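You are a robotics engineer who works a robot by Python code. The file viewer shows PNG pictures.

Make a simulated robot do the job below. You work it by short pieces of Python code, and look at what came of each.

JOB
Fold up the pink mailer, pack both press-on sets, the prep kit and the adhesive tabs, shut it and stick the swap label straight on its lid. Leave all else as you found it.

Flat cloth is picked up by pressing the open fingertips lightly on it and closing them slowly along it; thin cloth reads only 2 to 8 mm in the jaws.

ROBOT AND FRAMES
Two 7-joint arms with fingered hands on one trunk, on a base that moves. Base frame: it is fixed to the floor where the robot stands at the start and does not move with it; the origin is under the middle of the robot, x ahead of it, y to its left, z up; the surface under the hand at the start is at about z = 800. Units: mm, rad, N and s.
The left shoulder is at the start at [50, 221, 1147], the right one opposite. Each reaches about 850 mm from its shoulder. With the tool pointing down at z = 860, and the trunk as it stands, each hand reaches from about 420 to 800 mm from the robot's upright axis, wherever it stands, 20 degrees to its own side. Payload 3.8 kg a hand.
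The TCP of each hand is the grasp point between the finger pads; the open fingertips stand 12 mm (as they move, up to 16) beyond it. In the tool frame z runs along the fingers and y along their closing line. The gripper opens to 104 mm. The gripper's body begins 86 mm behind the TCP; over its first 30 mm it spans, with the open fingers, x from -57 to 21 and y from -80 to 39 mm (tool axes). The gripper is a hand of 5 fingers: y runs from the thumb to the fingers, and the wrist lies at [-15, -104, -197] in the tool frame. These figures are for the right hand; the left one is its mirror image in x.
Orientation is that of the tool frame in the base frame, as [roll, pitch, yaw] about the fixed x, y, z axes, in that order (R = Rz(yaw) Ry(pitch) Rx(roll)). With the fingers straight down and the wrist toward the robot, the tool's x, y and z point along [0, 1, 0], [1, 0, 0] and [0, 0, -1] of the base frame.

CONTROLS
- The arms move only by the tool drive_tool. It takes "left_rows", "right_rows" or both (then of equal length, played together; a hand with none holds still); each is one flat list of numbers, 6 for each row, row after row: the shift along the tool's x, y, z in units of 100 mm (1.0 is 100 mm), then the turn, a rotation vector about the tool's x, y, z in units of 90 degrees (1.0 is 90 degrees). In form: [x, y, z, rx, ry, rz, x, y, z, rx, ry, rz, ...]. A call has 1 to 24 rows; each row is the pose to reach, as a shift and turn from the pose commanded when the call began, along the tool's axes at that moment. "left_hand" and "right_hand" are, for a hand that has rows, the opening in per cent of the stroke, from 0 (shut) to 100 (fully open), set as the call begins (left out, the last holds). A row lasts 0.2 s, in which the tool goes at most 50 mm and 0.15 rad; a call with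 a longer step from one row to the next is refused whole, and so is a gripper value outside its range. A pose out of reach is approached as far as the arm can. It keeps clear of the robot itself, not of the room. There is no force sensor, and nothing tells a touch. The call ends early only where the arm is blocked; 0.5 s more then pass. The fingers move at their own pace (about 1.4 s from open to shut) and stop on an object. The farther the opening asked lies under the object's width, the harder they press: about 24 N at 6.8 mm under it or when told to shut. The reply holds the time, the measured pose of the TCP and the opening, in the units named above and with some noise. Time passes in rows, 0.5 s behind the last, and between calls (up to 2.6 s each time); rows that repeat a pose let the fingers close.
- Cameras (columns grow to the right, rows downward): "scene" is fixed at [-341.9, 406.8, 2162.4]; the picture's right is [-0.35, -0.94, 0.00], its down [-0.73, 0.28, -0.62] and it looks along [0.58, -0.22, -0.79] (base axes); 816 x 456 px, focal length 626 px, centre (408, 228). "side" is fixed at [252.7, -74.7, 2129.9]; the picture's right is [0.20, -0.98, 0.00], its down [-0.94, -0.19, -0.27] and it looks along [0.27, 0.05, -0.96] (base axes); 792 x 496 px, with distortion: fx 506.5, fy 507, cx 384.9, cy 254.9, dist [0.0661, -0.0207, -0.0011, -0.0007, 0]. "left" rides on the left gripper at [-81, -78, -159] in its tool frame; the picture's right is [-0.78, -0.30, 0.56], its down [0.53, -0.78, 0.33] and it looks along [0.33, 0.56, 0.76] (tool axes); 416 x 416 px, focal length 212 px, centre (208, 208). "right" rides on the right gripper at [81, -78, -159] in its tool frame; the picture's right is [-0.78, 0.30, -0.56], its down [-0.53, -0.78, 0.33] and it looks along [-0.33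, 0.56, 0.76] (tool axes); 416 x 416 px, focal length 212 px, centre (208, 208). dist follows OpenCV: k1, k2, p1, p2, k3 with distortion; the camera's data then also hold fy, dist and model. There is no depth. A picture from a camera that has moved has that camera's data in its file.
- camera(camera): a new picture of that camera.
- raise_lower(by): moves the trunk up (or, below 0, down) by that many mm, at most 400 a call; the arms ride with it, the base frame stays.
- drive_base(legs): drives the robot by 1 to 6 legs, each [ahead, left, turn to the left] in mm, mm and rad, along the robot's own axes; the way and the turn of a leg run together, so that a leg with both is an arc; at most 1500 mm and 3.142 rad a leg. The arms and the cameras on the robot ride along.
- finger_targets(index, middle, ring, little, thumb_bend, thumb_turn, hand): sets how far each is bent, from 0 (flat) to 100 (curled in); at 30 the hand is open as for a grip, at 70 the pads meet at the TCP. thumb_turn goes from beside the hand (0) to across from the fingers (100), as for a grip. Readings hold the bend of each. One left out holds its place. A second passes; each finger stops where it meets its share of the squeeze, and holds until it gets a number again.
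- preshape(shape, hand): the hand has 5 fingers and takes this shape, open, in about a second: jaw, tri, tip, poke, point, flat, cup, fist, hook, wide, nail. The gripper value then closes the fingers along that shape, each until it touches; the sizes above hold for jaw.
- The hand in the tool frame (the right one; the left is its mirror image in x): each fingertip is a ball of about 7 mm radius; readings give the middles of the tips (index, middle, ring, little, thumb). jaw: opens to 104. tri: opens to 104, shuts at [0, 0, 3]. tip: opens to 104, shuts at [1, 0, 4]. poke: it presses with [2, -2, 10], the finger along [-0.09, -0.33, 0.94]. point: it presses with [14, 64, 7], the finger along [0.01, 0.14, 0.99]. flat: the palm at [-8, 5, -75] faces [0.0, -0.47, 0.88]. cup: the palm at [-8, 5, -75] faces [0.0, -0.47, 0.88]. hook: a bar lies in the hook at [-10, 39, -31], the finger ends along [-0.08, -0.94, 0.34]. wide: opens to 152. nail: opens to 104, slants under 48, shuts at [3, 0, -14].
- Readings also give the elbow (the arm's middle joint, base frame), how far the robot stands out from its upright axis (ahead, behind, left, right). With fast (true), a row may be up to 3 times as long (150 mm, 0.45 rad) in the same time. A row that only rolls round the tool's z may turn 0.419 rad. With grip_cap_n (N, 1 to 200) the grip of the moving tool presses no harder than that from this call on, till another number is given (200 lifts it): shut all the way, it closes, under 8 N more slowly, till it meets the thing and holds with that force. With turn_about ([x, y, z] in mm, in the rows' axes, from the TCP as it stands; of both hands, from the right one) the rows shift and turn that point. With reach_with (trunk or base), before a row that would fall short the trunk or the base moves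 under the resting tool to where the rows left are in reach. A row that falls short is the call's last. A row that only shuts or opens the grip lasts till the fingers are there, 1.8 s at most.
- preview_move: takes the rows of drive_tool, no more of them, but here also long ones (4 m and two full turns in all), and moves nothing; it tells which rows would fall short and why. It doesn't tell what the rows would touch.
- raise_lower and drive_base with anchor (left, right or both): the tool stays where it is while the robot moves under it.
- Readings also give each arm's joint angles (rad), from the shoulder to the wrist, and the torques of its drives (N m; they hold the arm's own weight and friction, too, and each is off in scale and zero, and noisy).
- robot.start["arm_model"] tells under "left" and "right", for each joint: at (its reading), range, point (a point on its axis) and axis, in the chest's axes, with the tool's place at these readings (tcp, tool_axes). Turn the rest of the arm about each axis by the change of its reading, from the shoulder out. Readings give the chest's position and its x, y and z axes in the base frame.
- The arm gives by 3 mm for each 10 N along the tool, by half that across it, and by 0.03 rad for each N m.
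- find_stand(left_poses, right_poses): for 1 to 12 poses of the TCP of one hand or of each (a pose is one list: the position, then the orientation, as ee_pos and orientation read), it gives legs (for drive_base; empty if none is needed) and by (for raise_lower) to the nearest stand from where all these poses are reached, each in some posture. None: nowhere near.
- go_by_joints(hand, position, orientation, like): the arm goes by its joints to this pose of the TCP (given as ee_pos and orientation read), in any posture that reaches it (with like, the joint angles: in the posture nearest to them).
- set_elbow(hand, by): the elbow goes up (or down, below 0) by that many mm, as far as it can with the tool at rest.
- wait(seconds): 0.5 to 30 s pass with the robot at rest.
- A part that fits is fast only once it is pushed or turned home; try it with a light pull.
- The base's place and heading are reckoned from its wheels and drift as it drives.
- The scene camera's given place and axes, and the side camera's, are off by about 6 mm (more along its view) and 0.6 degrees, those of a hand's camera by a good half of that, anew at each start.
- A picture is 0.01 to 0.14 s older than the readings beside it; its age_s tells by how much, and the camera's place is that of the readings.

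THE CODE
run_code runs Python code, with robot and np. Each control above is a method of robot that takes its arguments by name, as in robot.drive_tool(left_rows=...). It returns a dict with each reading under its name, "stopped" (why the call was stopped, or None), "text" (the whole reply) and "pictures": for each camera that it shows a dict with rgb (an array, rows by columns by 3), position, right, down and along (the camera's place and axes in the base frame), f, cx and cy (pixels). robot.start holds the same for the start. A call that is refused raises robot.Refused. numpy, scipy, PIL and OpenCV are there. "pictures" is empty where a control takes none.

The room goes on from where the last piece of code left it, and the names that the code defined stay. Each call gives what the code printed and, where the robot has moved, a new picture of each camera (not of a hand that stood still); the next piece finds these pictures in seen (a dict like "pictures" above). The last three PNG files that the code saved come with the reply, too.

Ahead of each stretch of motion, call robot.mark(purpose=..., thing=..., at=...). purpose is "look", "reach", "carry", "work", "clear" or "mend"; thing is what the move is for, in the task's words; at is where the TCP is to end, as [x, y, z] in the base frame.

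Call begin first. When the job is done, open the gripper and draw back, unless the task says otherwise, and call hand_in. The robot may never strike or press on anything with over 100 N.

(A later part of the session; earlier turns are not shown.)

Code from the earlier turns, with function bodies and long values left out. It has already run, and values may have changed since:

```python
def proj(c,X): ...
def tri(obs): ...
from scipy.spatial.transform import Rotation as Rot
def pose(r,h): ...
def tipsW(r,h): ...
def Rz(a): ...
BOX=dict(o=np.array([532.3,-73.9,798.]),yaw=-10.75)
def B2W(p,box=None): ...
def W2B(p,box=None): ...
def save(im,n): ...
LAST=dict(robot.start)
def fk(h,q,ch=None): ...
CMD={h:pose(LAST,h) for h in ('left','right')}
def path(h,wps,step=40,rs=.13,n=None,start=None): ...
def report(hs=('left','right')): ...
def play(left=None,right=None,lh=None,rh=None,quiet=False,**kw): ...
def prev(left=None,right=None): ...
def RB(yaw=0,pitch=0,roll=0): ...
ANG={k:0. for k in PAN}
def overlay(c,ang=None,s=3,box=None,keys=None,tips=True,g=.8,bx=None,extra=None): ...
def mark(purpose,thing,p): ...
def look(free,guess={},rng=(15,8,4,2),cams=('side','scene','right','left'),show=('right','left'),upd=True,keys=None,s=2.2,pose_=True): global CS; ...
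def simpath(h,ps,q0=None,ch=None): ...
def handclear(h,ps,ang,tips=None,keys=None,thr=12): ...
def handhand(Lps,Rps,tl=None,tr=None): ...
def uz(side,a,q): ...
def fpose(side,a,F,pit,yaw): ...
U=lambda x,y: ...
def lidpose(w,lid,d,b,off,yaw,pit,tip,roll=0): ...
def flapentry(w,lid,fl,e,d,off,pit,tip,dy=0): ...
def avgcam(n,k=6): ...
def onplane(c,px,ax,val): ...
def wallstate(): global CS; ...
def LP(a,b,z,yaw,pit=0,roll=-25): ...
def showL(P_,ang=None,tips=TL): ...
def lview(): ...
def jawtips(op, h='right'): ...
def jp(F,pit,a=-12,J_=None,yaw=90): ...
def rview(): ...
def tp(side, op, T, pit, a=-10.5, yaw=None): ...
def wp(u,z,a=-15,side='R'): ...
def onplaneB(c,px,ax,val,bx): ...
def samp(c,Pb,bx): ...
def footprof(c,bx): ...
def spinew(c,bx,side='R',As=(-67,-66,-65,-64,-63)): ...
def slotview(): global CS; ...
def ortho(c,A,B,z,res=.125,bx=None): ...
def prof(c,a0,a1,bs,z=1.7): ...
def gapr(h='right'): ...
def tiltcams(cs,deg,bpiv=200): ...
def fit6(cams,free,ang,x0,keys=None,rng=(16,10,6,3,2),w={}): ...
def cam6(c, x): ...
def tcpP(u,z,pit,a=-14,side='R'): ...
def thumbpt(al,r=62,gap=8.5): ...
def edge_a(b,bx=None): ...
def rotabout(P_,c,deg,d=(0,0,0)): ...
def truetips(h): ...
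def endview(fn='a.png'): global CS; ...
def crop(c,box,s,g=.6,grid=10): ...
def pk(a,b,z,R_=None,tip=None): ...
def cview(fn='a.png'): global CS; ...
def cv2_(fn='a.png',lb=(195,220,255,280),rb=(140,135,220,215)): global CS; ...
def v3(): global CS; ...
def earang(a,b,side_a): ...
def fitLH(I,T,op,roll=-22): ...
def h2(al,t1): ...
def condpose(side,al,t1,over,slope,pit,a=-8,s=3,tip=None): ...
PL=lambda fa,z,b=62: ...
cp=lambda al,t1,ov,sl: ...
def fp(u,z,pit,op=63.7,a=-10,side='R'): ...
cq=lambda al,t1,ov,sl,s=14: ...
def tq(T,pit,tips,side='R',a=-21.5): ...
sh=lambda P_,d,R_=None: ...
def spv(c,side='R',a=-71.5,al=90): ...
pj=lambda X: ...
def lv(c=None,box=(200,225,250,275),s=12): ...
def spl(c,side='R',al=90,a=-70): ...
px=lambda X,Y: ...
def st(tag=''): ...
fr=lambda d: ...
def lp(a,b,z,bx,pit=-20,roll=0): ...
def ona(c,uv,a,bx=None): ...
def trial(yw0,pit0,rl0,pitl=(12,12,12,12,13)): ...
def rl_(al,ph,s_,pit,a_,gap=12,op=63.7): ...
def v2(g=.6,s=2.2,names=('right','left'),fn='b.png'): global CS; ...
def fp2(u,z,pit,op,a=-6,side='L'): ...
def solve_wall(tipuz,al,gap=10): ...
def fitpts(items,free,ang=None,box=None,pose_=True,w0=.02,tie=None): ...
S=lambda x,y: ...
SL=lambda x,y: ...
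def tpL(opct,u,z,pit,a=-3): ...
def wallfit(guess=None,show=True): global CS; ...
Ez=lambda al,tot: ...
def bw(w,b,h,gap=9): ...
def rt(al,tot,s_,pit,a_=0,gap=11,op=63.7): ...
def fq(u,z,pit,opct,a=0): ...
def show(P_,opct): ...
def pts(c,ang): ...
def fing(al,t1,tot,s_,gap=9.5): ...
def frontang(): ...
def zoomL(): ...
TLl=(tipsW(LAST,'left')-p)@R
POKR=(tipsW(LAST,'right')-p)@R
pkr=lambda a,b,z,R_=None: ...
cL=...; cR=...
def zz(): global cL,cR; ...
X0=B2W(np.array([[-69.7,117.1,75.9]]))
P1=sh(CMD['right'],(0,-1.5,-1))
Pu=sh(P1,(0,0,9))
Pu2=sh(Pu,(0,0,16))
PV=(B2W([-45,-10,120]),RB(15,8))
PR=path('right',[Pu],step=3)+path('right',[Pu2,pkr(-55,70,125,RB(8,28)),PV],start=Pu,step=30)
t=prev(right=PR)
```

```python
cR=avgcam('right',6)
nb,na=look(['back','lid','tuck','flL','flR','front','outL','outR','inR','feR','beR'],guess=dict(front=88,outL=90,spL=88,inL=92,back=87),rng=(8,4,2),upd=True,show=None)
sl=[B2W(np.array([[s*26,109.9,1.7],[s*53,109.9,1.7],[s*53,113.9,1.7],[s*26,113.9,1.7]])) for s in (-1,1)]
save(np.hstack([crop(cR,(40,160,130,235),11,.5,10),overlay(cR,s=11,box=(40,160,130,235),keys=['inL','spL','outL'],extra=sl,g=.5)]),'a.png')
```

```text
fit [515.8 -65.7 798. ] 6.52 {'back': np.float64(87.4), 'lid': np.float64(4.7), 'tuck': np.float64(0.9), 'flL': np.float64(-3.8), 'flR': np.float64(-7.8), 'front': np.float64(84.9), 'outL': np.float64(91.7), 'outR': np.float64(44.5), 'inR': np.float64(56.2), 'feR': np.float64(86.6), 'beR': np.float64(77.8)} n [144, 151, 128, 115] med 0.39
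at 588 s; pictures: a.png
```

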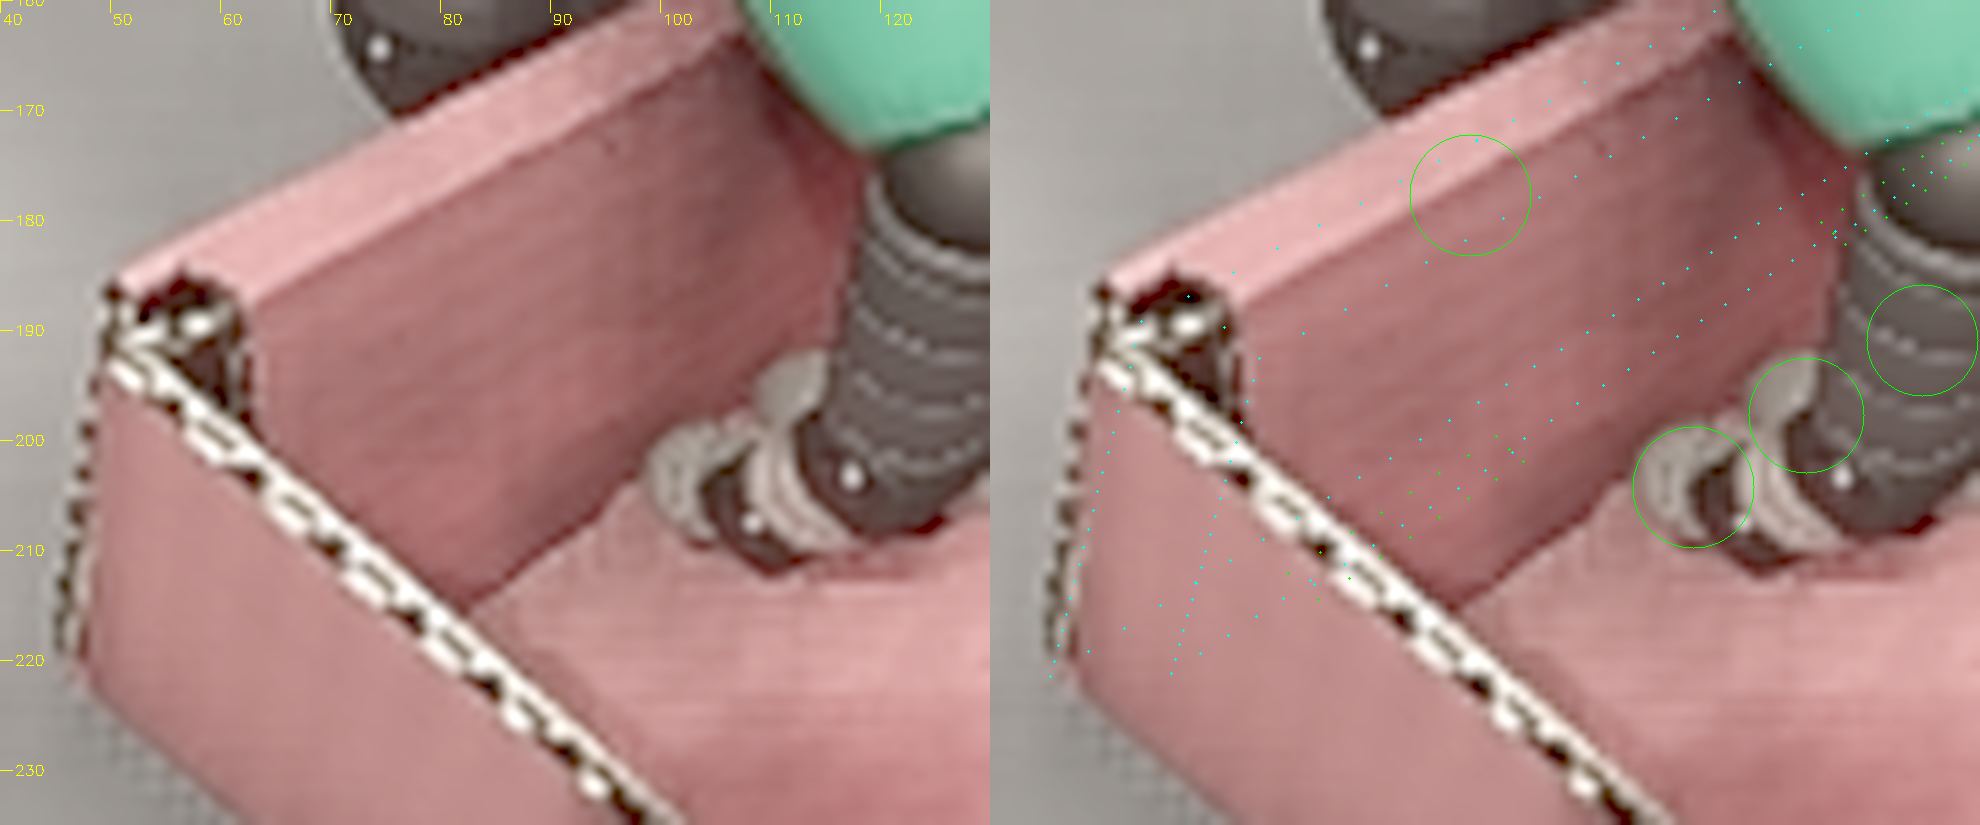

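```python
def Jac(h,q):
    q=np.array(q,float); p0,R0_=fk(h,q)[:2]; J=np.zeros((6,7))
    for i in range(7):
        dq=q.copy(); dq[i]+=1e-4; p,R=fk(h,dq)[:2]; J[:3,i]=(p-p0)/1e-4/1000; J[3:,i]=Rot.from_matrix(R@R0_.T).as_rotvec()/1e-4
    return J
def force(h,q,t1,t0):
    J=Jac(h,q); d=np.array(t1)-np.array(t0); w=np.array([.6,.6,.8,1,2,2,3])
    F=np.linalg.lstsq((J[:3].T)*w[:,None],d*w,rcond=None)[0]; return (F@Rz(BOX['yaw'])).round(1),(d-J[:3].T@F).round(1)
print(force('right',[0.1,0.23,-0.87,2.19,-0.83,-0.97,0.87],[-1.62,2.19,1.55,-0.73,0.9,-1.9,-0.4],[4.38,-3.61,1.39,6.26,-0.74,0.63,-0.07]))
print(force('right',[0.16,0.53,-0.78,2.24,-0.39,-0.57,0.76],[-0.06,2.85,1.03,-0.34,0.51,-1.29,-0.27],[5.09,0.71,4.19,6.88,-0.3,0.77,-0.04]))
print(force('left',[1.28,0.7,-1.36,1.62,1.66,-1.,-0.75],[7.01,1.75,-0.34,1.23,-0.62,0.11,0.24],[12.45,3.04,4.79,2.89,-0.01,-0.18,0.22]))
print(force('left',[1.16,0.77,-1.24,1.65,1.86,-0.88,-0.94],[6.35,5.94,-1.28,0.49,-1.68,-1.27,0.06],[12.6,2.8,5.3,3.7,0.35,0.23,0.3]))
print(Jac('right',[0.1,0.23,-0.87,2.19,-0.83,-0.97,0.87])[:3].round(3))
```

```text
(array([ -1.1,  -3.3, -15. ]), array([0.2, 1.1, 0.3, 0.2, 0.2, 0.1, 0. ]))
(array([  3.7,   3. , -14.7]), array([-0.2, -0.7, -0.2,  0. , -0.2, -0.1, -0.1]))
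(array([  2.2,  -5.9, -14.9]), array([ 0.2,  0.2, -0.3, -0.4,  0.2,  0.1,  0.2]))
(array([  0.5,   2.9, -15.1]), array([ 0.4,  0. , -0.2,  0.2, -0.1, -0. , -0. ]))
[[ 0.265 -0.01   0.31  -0.051 -0.08   0.01  -0.003]
 [ 0.    -0.249 -0.397  0.026  0.125  0.173  0.035]
 [ 0.398 -0.256  0.081  0.476 -0.122  0.136  0.015]]
at 588 s; pictures: none, as the robot has not moved
```

```python
PL=sh(CMD['left'],(0,0,1.2))
RQ=RB(4,38)
wps=[pkr(-55,60,122,RB(8,26)),pkr(-56,104,106),pkr(-56,111.5,97)]
PR=path('right',wps,step=30)
for P in PR: print(W2B(P[0]).round(0),handclear('right',P,ANG,POKR,thr=10),handhand([pose(LAST,'left')],[P],TLl,POKR))
mark('work','left inner wall of the mailer',PR[-1])
play(right=PR,left=[PL],lh=0)
T0R=list(LAST['right_joint torques'])
cR=avgcam('right',6); cL=avgcam('left',4)
save(np.hstack([crop(cR,(155,225,225,300),12,.45,10),crop(cL,(170,150,250,225),12,.5,10)]),'a.png')
```

```text
[-51.  14. 121.] {} 53
[-55.  38. 123.] {} 37
[-59.  63. 122.] {} 27
[-60.  87. 112.] {} 16
[-61. 109.  98.] {} 12
["left joints allow a turn about the tool's z of: [2.443, -1.047]", "right joints allow a turn about the tool's z of: [0.349, -5.411]"]
left box [-14.3 116.2  17.4] err(box ax) [-2.7  2.4 -1.3] rot [ 0.1  0.2 -0.5] open 12.7 q [ 1.26  0.7  -1.36  1.61  1.66 -0.99 -0.76] tq [14.98, 2.43, 5.41, 3.25, 0.28, 0.54, 0.33]
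   tips box [[-20.8, 102.9, 13.9], [-3.4, 103.2, 14.3], [11.6, 103.3, 16.6], [27.3, 100.9, 29.8], [-15.2, 120.6, 16.6]] bend [66.0, 66.0, 67.0, 67.0, 68.0, 100.0]
right box [-61.6 108.5  99.4] err(box ax) [-0.9 -0.4  1.6] rot [ 0.   0.3 -0.1] open 0.0 q [ 0.12  0.2  -0.86  2.24 -0.73 -1.06  0.76] tq [4.77, -2.72, 1.67, 6.64, -0.64, 0.74, -0.08]
   tips box [[-62.7, 110.8, 96.2], [-93.3, 96.6, 133.7], [-98.8, 80.8, 138.9], [-103.6, 66.4, 143.1], [-90.3, 112.3, 129.8]] bend [72.0, 93.0, 95.0, 96.0, 100.0, 100.0]
at 590 s; pictures: scene, right, left, side, a.png
```

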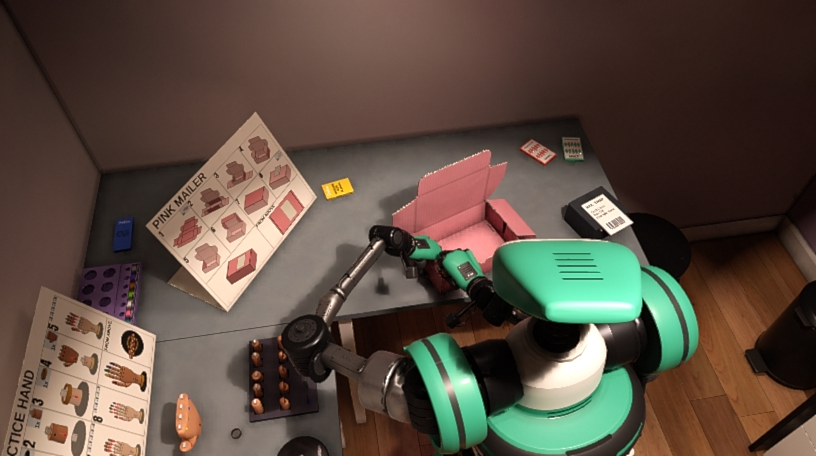

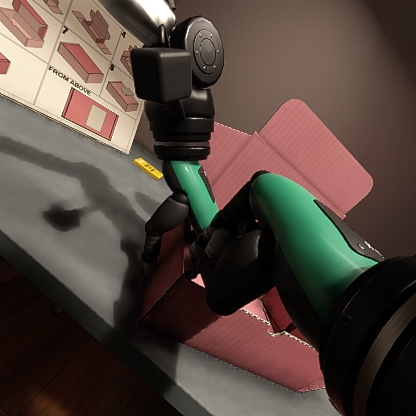

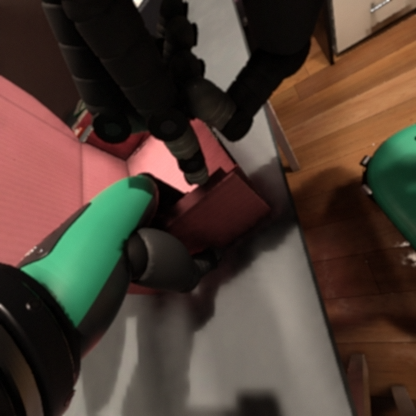

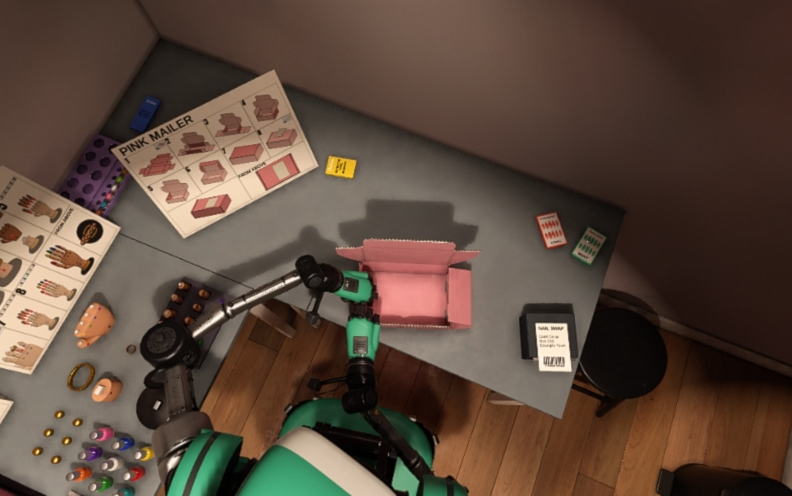

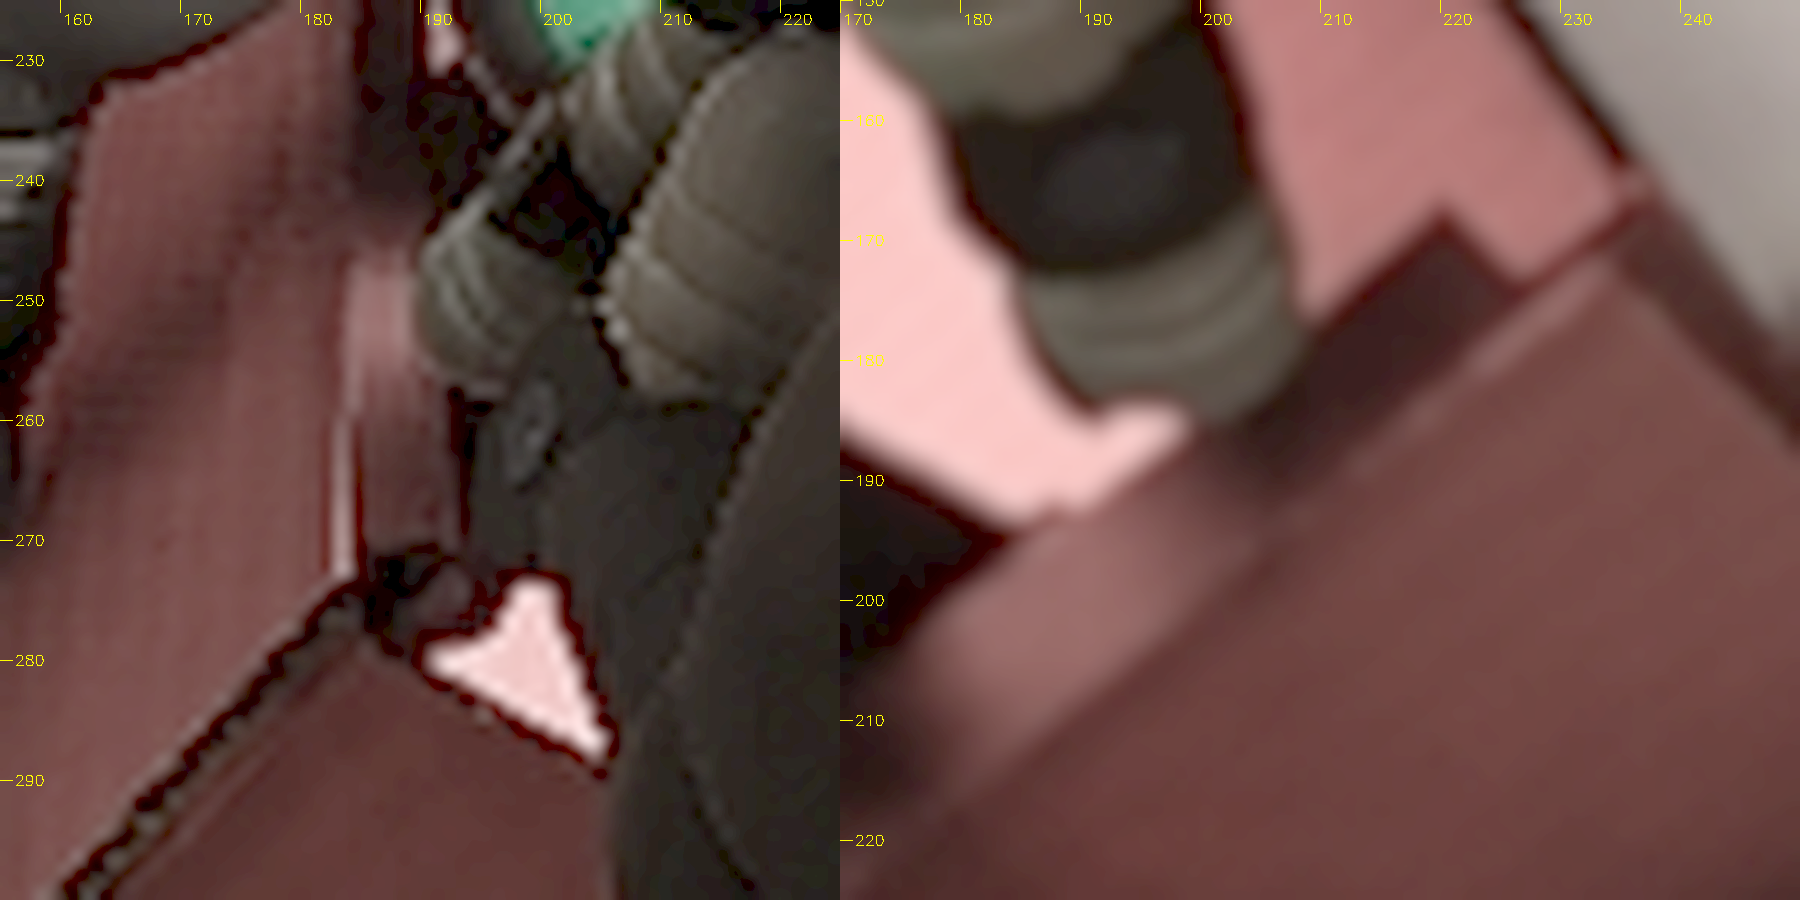

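```python
for n,a,b in [('tip',(197,251),(195.5,175.5)),('spine inner',(193,270.5),(220.3,168.5)),('spine outer',(185.5,272),(226.5,174.5)),('outer top',(183.7,273.5),(233.5,172))]:
    X,e=tri([(cR,a),(cL,b)]); print(n,W2B(X).round(1),e)
nb,na=look(['back','lid','tuck','flL','flR','front','outL','outR','inR'],guess=dict(front=86,outL=91,spL=60,inL=119),rng=(12,8,4,2),upd=False)
print(W2B(tipsW(LAST,'right')[0]).round(1),W2B(tipsW(LAST,'left'),).round(1))
```

```text
tip [-58.3 108.8  93. ] [array([-0.9,  0.2]), array([-1.1, -1.1])]
spine inner [-70.3 104.5  80.6] [array([-1.4,  0.3]), array([-1.5, -1.5])]
spine outer [-71.1 108.9  76.5] [array([-0.7,  0.1]), array([-0.7, -0.7])]
outer top [-75.7 111.3  77.3] [array([-0.8,  0.1]), array([-0.8, -0.8])]
fit [518.  -69.2 798. ] 9.72 {'back': np.float64(86.4), 'lid': np.float64(5.9), 'tuck': np.float64(-0.2), 'flL': np.float64(-4.5), 'flR': np.float64(-8.2), 'front': np.float64(88.8), 'outL': np.float64(82.9), 'outR': np.float64(46.5), 'inR': np.float64(54.6)} n [121, 155, 90, 51] med 0.37
[-62.7 110.8  96.2] [[-20.8 102.9  13.9]
 [ -3.4 103.2  14.3]
 [ 11.6 103.3  16.6]
 [ 27.3 100.9  29.8]
 [-15.2 120.6  16.6]]
at 590 s; pictures: a.png
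```

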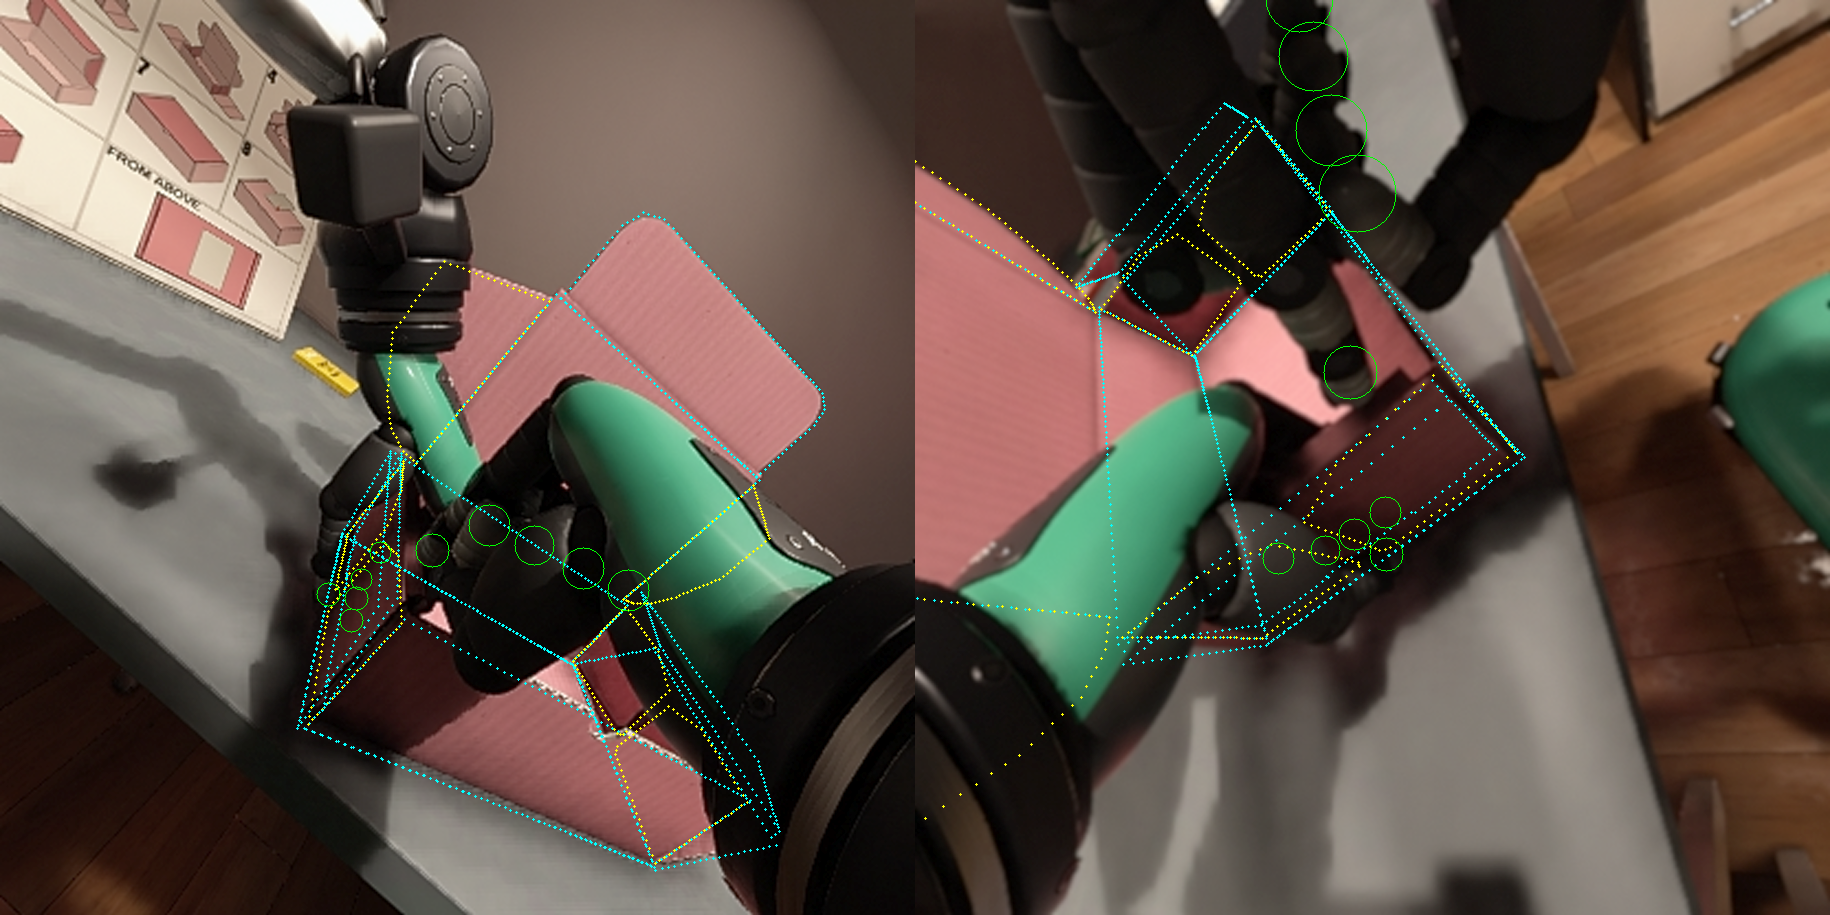

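```python
P0=sh(CMD['right'],(2,-3,-7),RB(6,38)); P1=sh(P0,(3,-0.5,-17))
mark('work','spine of the left wall',P1)
play(right=path('right',[P0],n=2)+path('right',[P1],start=P0,step=6),left=path('left',[sh(CMD['left'],(0,0,-1.2))],n=2))
print(force('right',LAST['right_joint angles'],LAST['right_joint torques'],T0R)); zz()
```

```text
["left joints allow a turn about the tool's z of: [2.443, -1.396]", "right joints allow a turn about the tool's z of: [0.349, -5.585]"]
left box [-15.  116.8  15.7] err(box ax) [-3.4  3.  -1.8] rot [ 0.2  0.1 -0.4] open 11.9 q [ 1.26  0.7  -1.37  1.6   1.66 -0.99 -0.76] tq [16.02, 2.23, 7.08, 4.93, 0.93, 0.09, 0.4]
   tips box [[-21.4, 103.5, 12.2], [-4.0, 103.8, 12.6], [11.0, 103.9, 14.9], [27.3, 102.4, 27.2], [-15.9, 121.2, 14.9]] bend [66.0, 66.0, 67.0, 68.0, 68.0, 100.0]
right box [-58.8 107.2  86.2] err(box ax) [-3.2  1.8 12.4] rot [ 0.8 -1.1  0.4] open 0.0 q [ 0.1   0.25 -0.84  2.22 -0.71 -0.96  0.8 ] tq [-1.62, 2.8, 3.52, -3.66, 0.6, -2.44, -0.48]
   tips box [[-56.9, 109.1, 83.7], [-90.8, 93.5, 119.6], [-95.7, 77.4, 124.4], [-100.0, 62.8, 128.3], [-88.5, 109.4, 115.9]] bend [71.0, 93.0, 95.0, 96.0, 100.0, 100.0]
(array([  8. ,  -3. , -20.4]), array([-0.5, -0.1,  0.3,  0. ,  0. ,  0.1,  0. ]))
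at 592 s; pictures: scene, right, side, a.png
```

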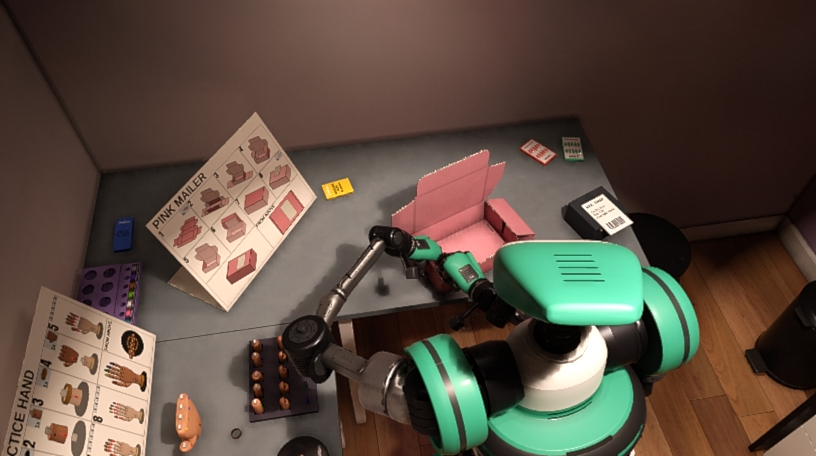

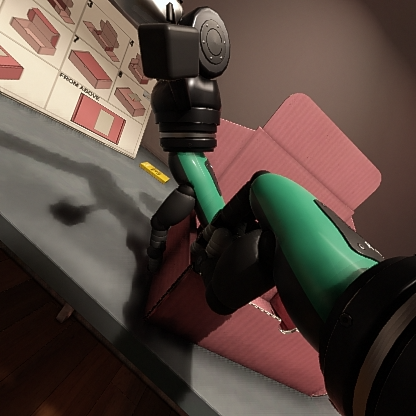

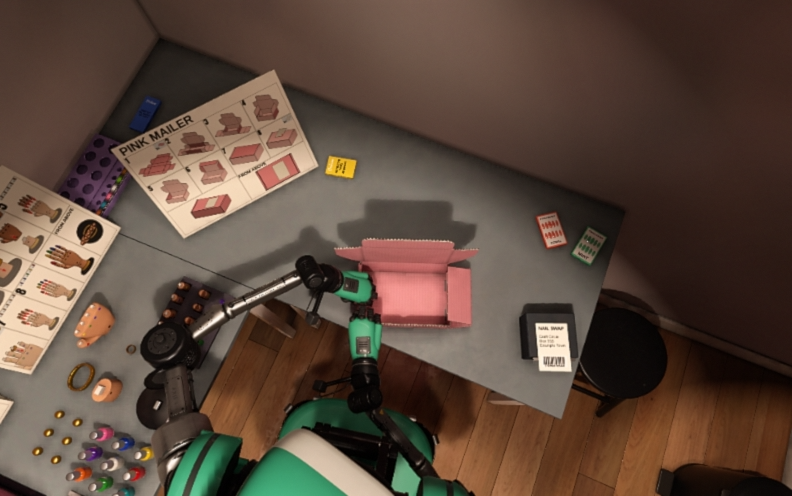

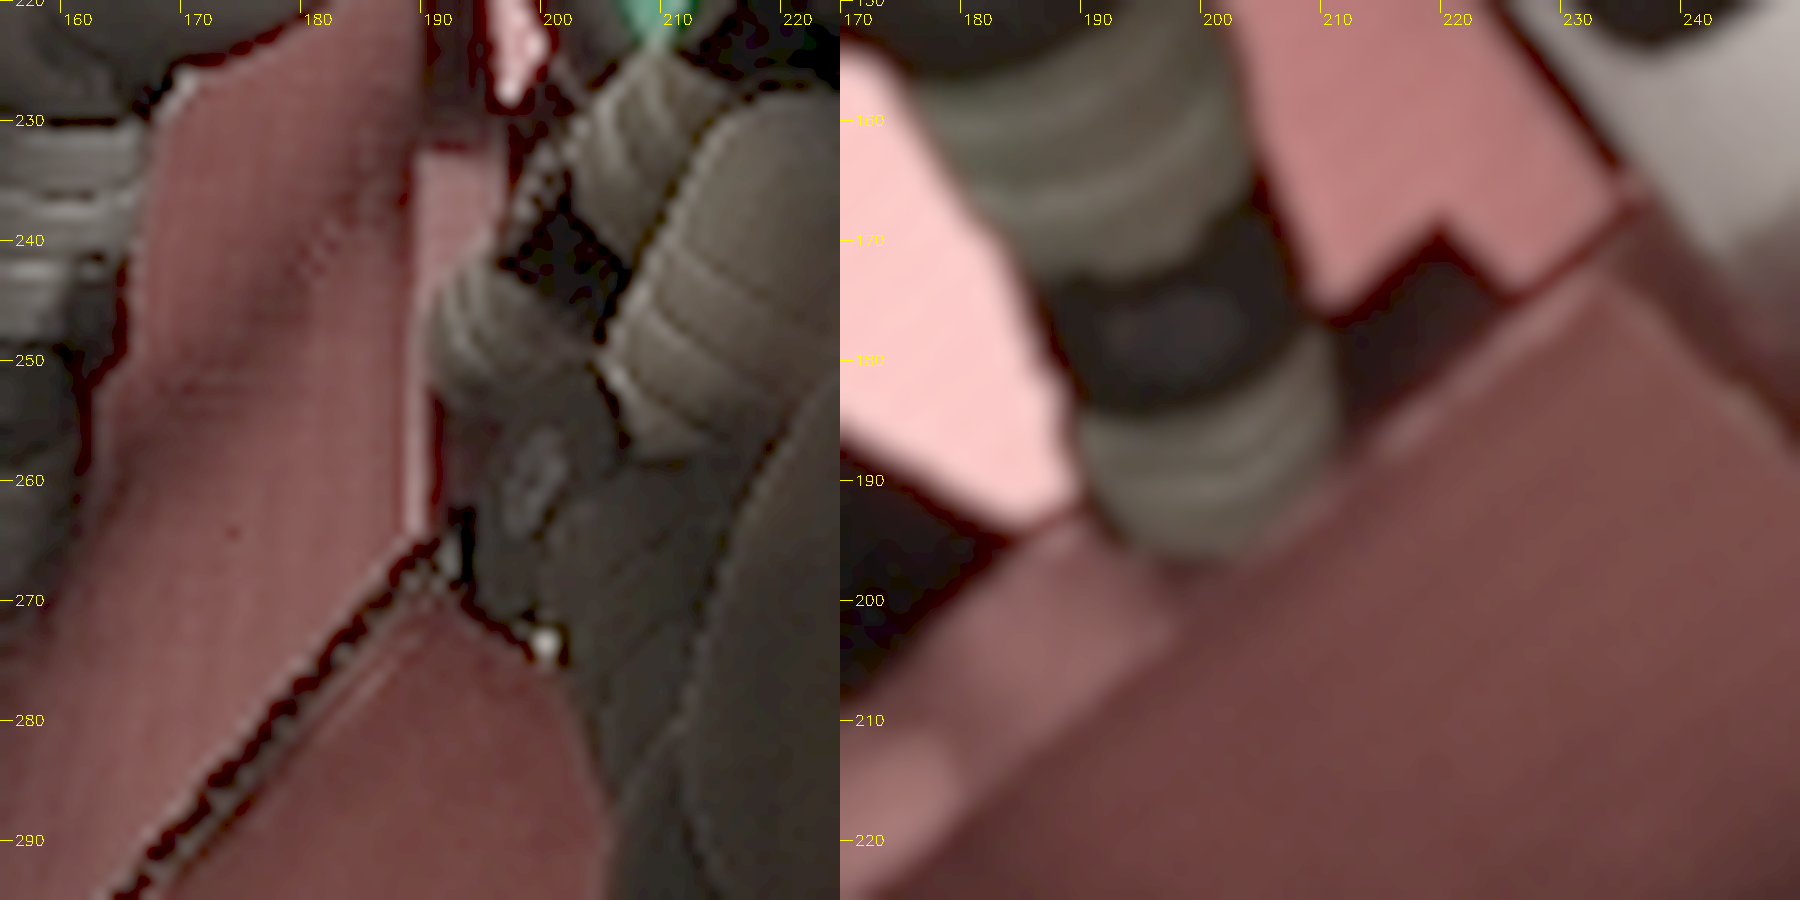

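```python
P2=sh(CMD['right'],(0,-1.2,-9))
play(right=path('right',[P2],step=3),left=[sh(CMD['left'],(0,0,-.8))],lh=4.6)
print(force('right',LAST['right_joint angles'],LAST['right_joint torques'],T0R)); zz()
```

```text
["left joints allow a turn about the tool's z of: [2.443, -1.571]", "right joints allow a turn about the tool's z of: [0.349, -5.585]"]
left box [-15.7 115.2  15.4] err(box ax) [-4.2  1.5 -1.3] rot [ 0.3 -0.  -0.4] open 10.8 q [ 1.26  0.7  -1.37  1.61  1.65 -0.99 -0.76] tq [13.96, 2.85, 5.68, 4.83, 0.68, -0.58, 0.5]
   tips box [[-22.7, 100.7, 11.5], [-4.8, 102.3, 12.4], [11.7, 102.0, 15.1], [26.5, 100.8, 27.0], [-15.0, 121.7, 13.7]] bend [65.0, 66.0, 67.0, 69.0, 68.0, 100.0]
right box [-58.8 107.8  82.2] err(box ax) [-3.1  3.6 17.4] rot [ 1.1 -1.8  0.5] open 0.0 q [ 0.1   0.26 -0.84  2.21 -0.73 -0.94  0.83] tq [-4.31, 6.44, 4.1, -7.45, 1.37, -3.94, -0.64]
   tips box [[-52.1, 110.5, 83.0], [-91.1, 93.9, 115.1], [-96.1, 77.8, 119.8], [-100.4, 63.1, 123.7], [-87.9, 109.9, 112.3]] bend [67.0, 93.0, 95.0, 96.0, 100.0, 100.0]
(array([  8. ,  -5.7, -28.2]), array([-0.1,  0.8,  0.5,  0.2,  0.2,  0.1,  0.1]))
at 593 s; pictures: scene, right, side, a.png
```

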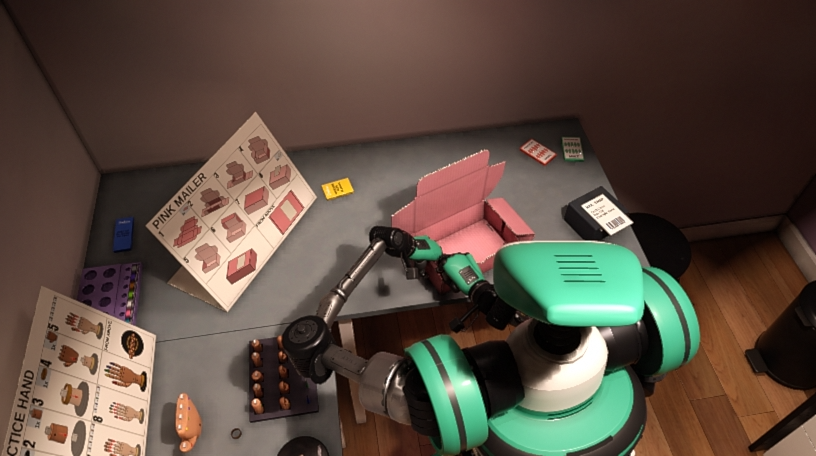

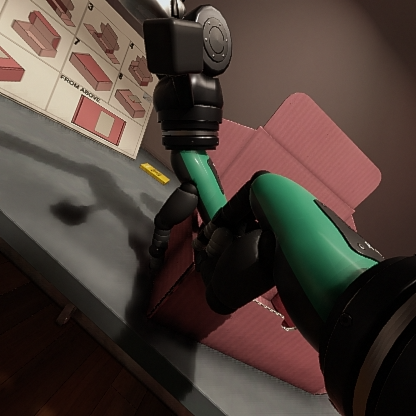

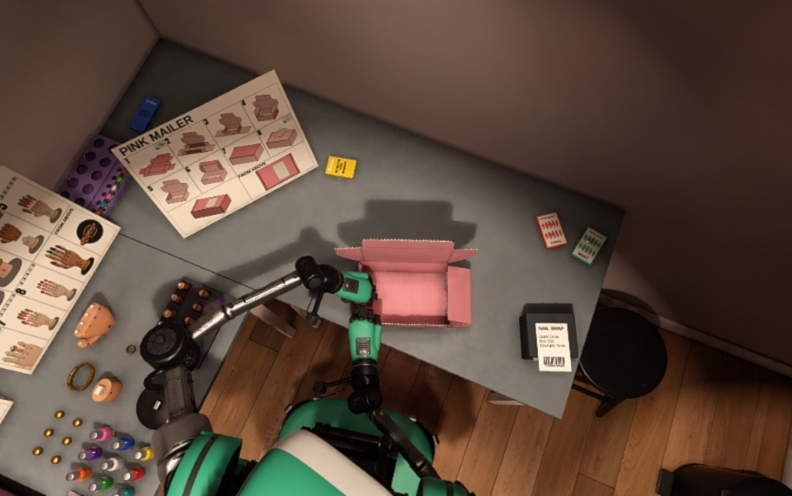

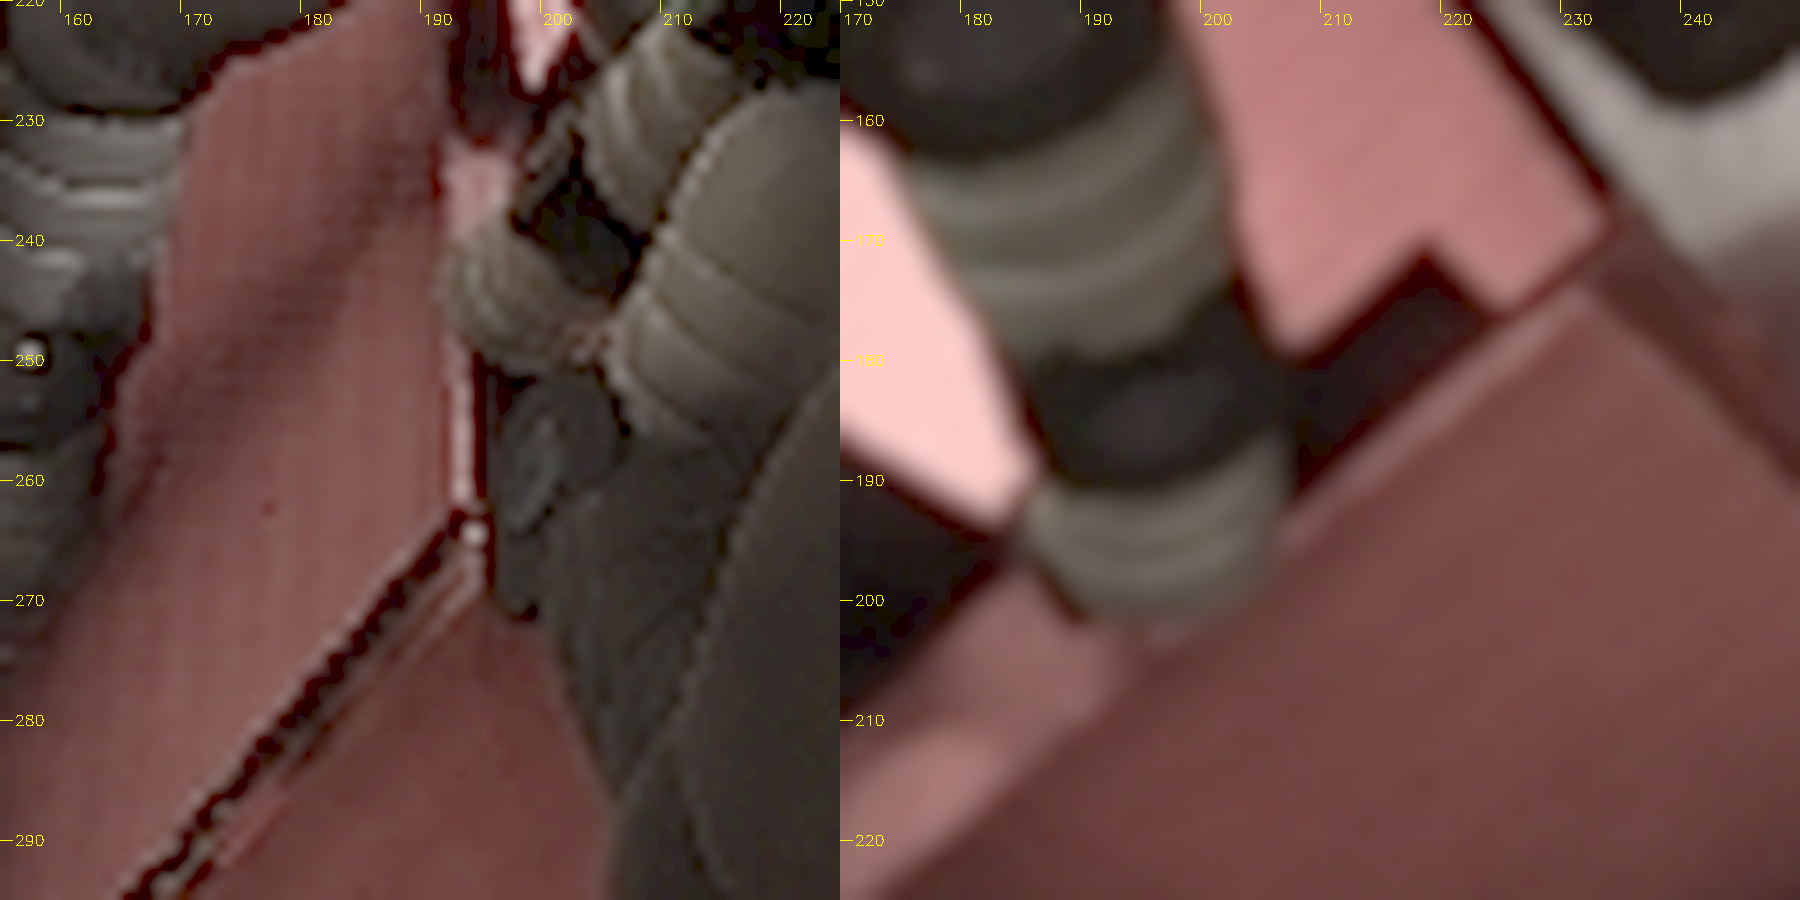

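```python
nb,na=look(['back','lid','tuck','flL','flR','front','outR','inR'],guess=dict(front=87,outL=91,spL=66,inL=114),rng=(12,8,4,2),upd=True,show=None)
print(W2B(tipsW(LAST,'left')).round(1), W2B(pose(LAST,'left')[0]).round(1), W2B(tipsW(LAST,'right')[0]).round(1))
TL15=TLl.copy(); TL15[:4,1]+=7; TL15[4,1]-=7
for aL in (-11,-3,3):
  PLn=(B2W([aL,112.5,19]),RB(-90,0))
  print('left a',aL,handclear('left',PLn,ANG,TL15,keys=['lid','flL','back'],thr=25))
  for yaw,pit in [(0,12),(0,17),(0,22)]:
    R_=RB(yaw,pit); P=pkr(-64,112,84,R_)
    q=simpath('right',path('right',[pkr(-64,112,104,R_),P],step=5,rs=.05))
    print('  ',yaw,pit,handhand([PLn],[P,sh(P,(0,0,18))],TL15,POKR),handclear('right',P,ANG,POKR,thr=10),np.round(q[-1][0],2),round(q[-1][1],1))
```

```text
fit [518. -66. 798.] 10.06 {'back': np.float64(85.2), 'lid': np.float64(6.7), 'tuck': np.float64(0.9), 'flL': np.float64(-2.2), 'flR': np.float64(-7.1), 'front': np.float64(88.2), 'outR': np.float64(44.8), 'inR': np.float64(55.8)} n [128, 165, 81, 53] med 0.31
[[-18.5 102.5  11.5]
 [ -0.6 103.   12.4]
 [ 15.9 101.7  15.1]
 [ 30.5  99.6  27. ]
 [ -9.6 123.   13.7]] [-10.7 116.6  15.4] [-47.3 114.1  83. ]
left a -11 {}
   0 12 13 {'front': (6.9, 18), 'feL': (3.8, 18), 'outL': (2.0, 18), 'spL': (-2.0, 18), 'inL': (-2.0, 18)} [ 0.29  0.02 -0.75  2.19 -0.33 -1.55  0.49] 0.0
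   0 17 16 {'front': (6.9, 18), 'feL': (3.8, 18), 'outL': (2.0, 18), 'spL': (-2.0, 18), 'inL': (-2.0, 18)} [ 0.24  0.07 -0.78  2.22 -0.39 -1.45  0.53] 0.0
   0 22 19 {'front': (6.9, 18), 'feL': (3.8, 18), 'outL': (2.0, 18), 'spL': (-2.0, 18), 'inL': (-2.0, 18)} [ 0.2   0.12 -0.81  2.24 -0.46 -1.35  0.58] 0.0
left a -3 {'lid': (23.7, 37), 'flL': (24.6, 10)}
   0 12 21 {'front': (6.9, 18), 'feL': (3.8, 18), 'outL': (2.0, 18), 'spL': (-2.0, 18), 'inL': (-2.0, 18)} [ 0.29  0.02 -0.75  2.19 -0.33 -1.55  0.49] 0.0
   0 17 24 {'front': (6.9, 18), 'feL': (3.8, 18), 'outL': (2.0, 18), 'spL': (-2.0, 18), 'inL': (-2.0, 18)} [ 0.24  0.07 -0.78  2.22 -0.39 -1.45  0.53] 0.0
   0 22 27 {'front': (6.9, 18), 'feL': (3.8, 18), 'outL': (2.0, 18), 'spL': (-2.0, 18), 'inL': (-2.0, 18)} [ 0.2   0.12 -0.81  2.24 -0.46 -1.35  0.58] 0.0
left a 3 {'lid': (17.7, 37), 'flL': (18.6, 10), 'back': (20.3, 36)}
   0 12 26 {'front': (6.9, 18), 'feL': (3.8, 18), 'outL': (2.0, 18), 'spL': (-2.0, 18), 'inL': (-2.0, 18)} [ 0.29  0.02 -0.75  2.19 -0.33 -1.55  0.49] 0.0
   0 17 30 {'front': (6.9, 18), 'feL': (3.8, 18), 'outL': (2.0, 18), 'spL': (-2.0, 18), 'inL': (-2.0, 18)} [ 0.24  0.07 -0.78  2.22 -0.39 -1.45  0.53] 0.0
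   0 22 33 {'front': (6.9, 18), 'feL': (3.8, 18), 'outL': (2.0, 18), 'spL': (-2.0, 18), 'inL': (-2.0, 18)} [ 0.2   0.12 -0.81  2.24 -0.46 -1.35  0.58] 0.0
at 593 s; pictures: none, as the robot has not moved
```

```python
R0=RB(-90,0); PLn=(B2W([-7,107.3,19]),R0)
RQ=RB(5,14)
Pu=sh(CMD['right'],(0,0,27)); Pv=pkr(-62,112.5,98)
t=prev(right=path('right',[Pu,Pv,pkr(-62,112.5,66)],step=12,rs=.1))
if 'every row is in reach' in t:
    mark('work','left inner wall of the mailer',Pv)
    play(left=path('left',[PLn],n=3),right=path('right',[sh(CMD['right'],(0,0,8))],n=3),lh=11.5)
    play(right=path('right',[Pu,Pv],step=12,rs=.12)); report(['left'])
    T0R=list(LAST['right_joint torques'])
    v2(); cR=avgcam('right',6); cL=avgcam('left',4)
    save(np.hstack([crop(cR,(160,220,230,295),12,.45,10),crop(cL,(180,140,260,215),12,.5,10)]),'a.png')
```

```text
every row is in reach
["left joints allow a turn about the tool's z of: [2.443, -1.222]", "right joints allow a turn about the tool's z of: [0.349, -5.585]"]
left box [-10.8 110.   19.5] err(box ax) [-3.8  2.7  0.5] rot [ 0.3 -0.1 -0.6] open 15.9 q [ 1.26  0.71 -1.38  1.66  1.57 -0.94 -0.6 ] tq [13.9, 0.56, 6.07, 3.65, 0.48, 0.8, 0.32]
   tips box [[-16.4, 96.4, 16.3], [0.2, 94.7, 16.3], [17.0, 94.2, 18.6], [30.3, 94.5, 31.5], [-10.3, 122.1, 17.6]] bend [65.0, 65.0, 64.0, 66.0, 65.0, 100.0]
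right box [-52.6 109.7  83.5] err(box ax) [-1.3  1.7 10.7] rot [ 0.8 -1.1  0.4] open 0.0 q [ 0.11  0.26 -0.84  2.21 -0.71 -0.96  0.81] tq [-1.13, 2.84, 2.68, -2.39, 0.76, -2.52, -0.55]
   tips box [[-48.5, 112.0, 81.2], [-85.3, 98.1, 116.9], [-91.3, 82.3, 121.7], [-96.5, 68.0, 125.7], [-81.1, 113.8, 113.9]] bend [70.0, 93.0, 95.0, 96.0, 100.0, 100.0]
["right joints allow a turn about the tool's z of: [0.873, -4.189]"]
right box [-66.3 108.9  99.2] err(box ax) [-0.5 -0.9 -1.5] rot [ 0.1 -0.2 -0.3] open 0.0 q [ 0.46  0.21 -0.83  2.24 -0.14 -1.56  0.62] tq [7.26, -3.32, 3.9, 5.62, -0.48, 0.63, -0.1]
   tips box [[-67.8, 110.9, 96.8], [-81.4, 97.9, 143.6], [-84.2, 82.2, 151.0], [-86.6, 67.9, 157.1], [-80.8, 114.1, 137.9]] bend [71.0, 93.0, 95.0, 96.0, 100.0, 100.0]
left box [ -9.3 109.8  17.6] err(box ax) [-2.3  2.5 -1.4] rot [ 0.3  0.1 -0.6] open 14.2 q [ 1.28  0.71 -1.4   1.65  1.59 -0.93 -0.6 ] tq [13.59, 1.75, 5.92, 3.4, 0.22, 0.29, 0.3]
   tips box [[-14.9, 96.1, 14.4], [0.2, 95.9, 14.7], [18.5, 93.9, 16.6], [31.8, 94.2, 29.5], [-9.0, 119.2, 15.6]] bend [66.0, 65.0, 64.0, 66.0, 65.0, 100.0]
at 596 s; pictures: scene, right, left, side, b.png, a.png
```

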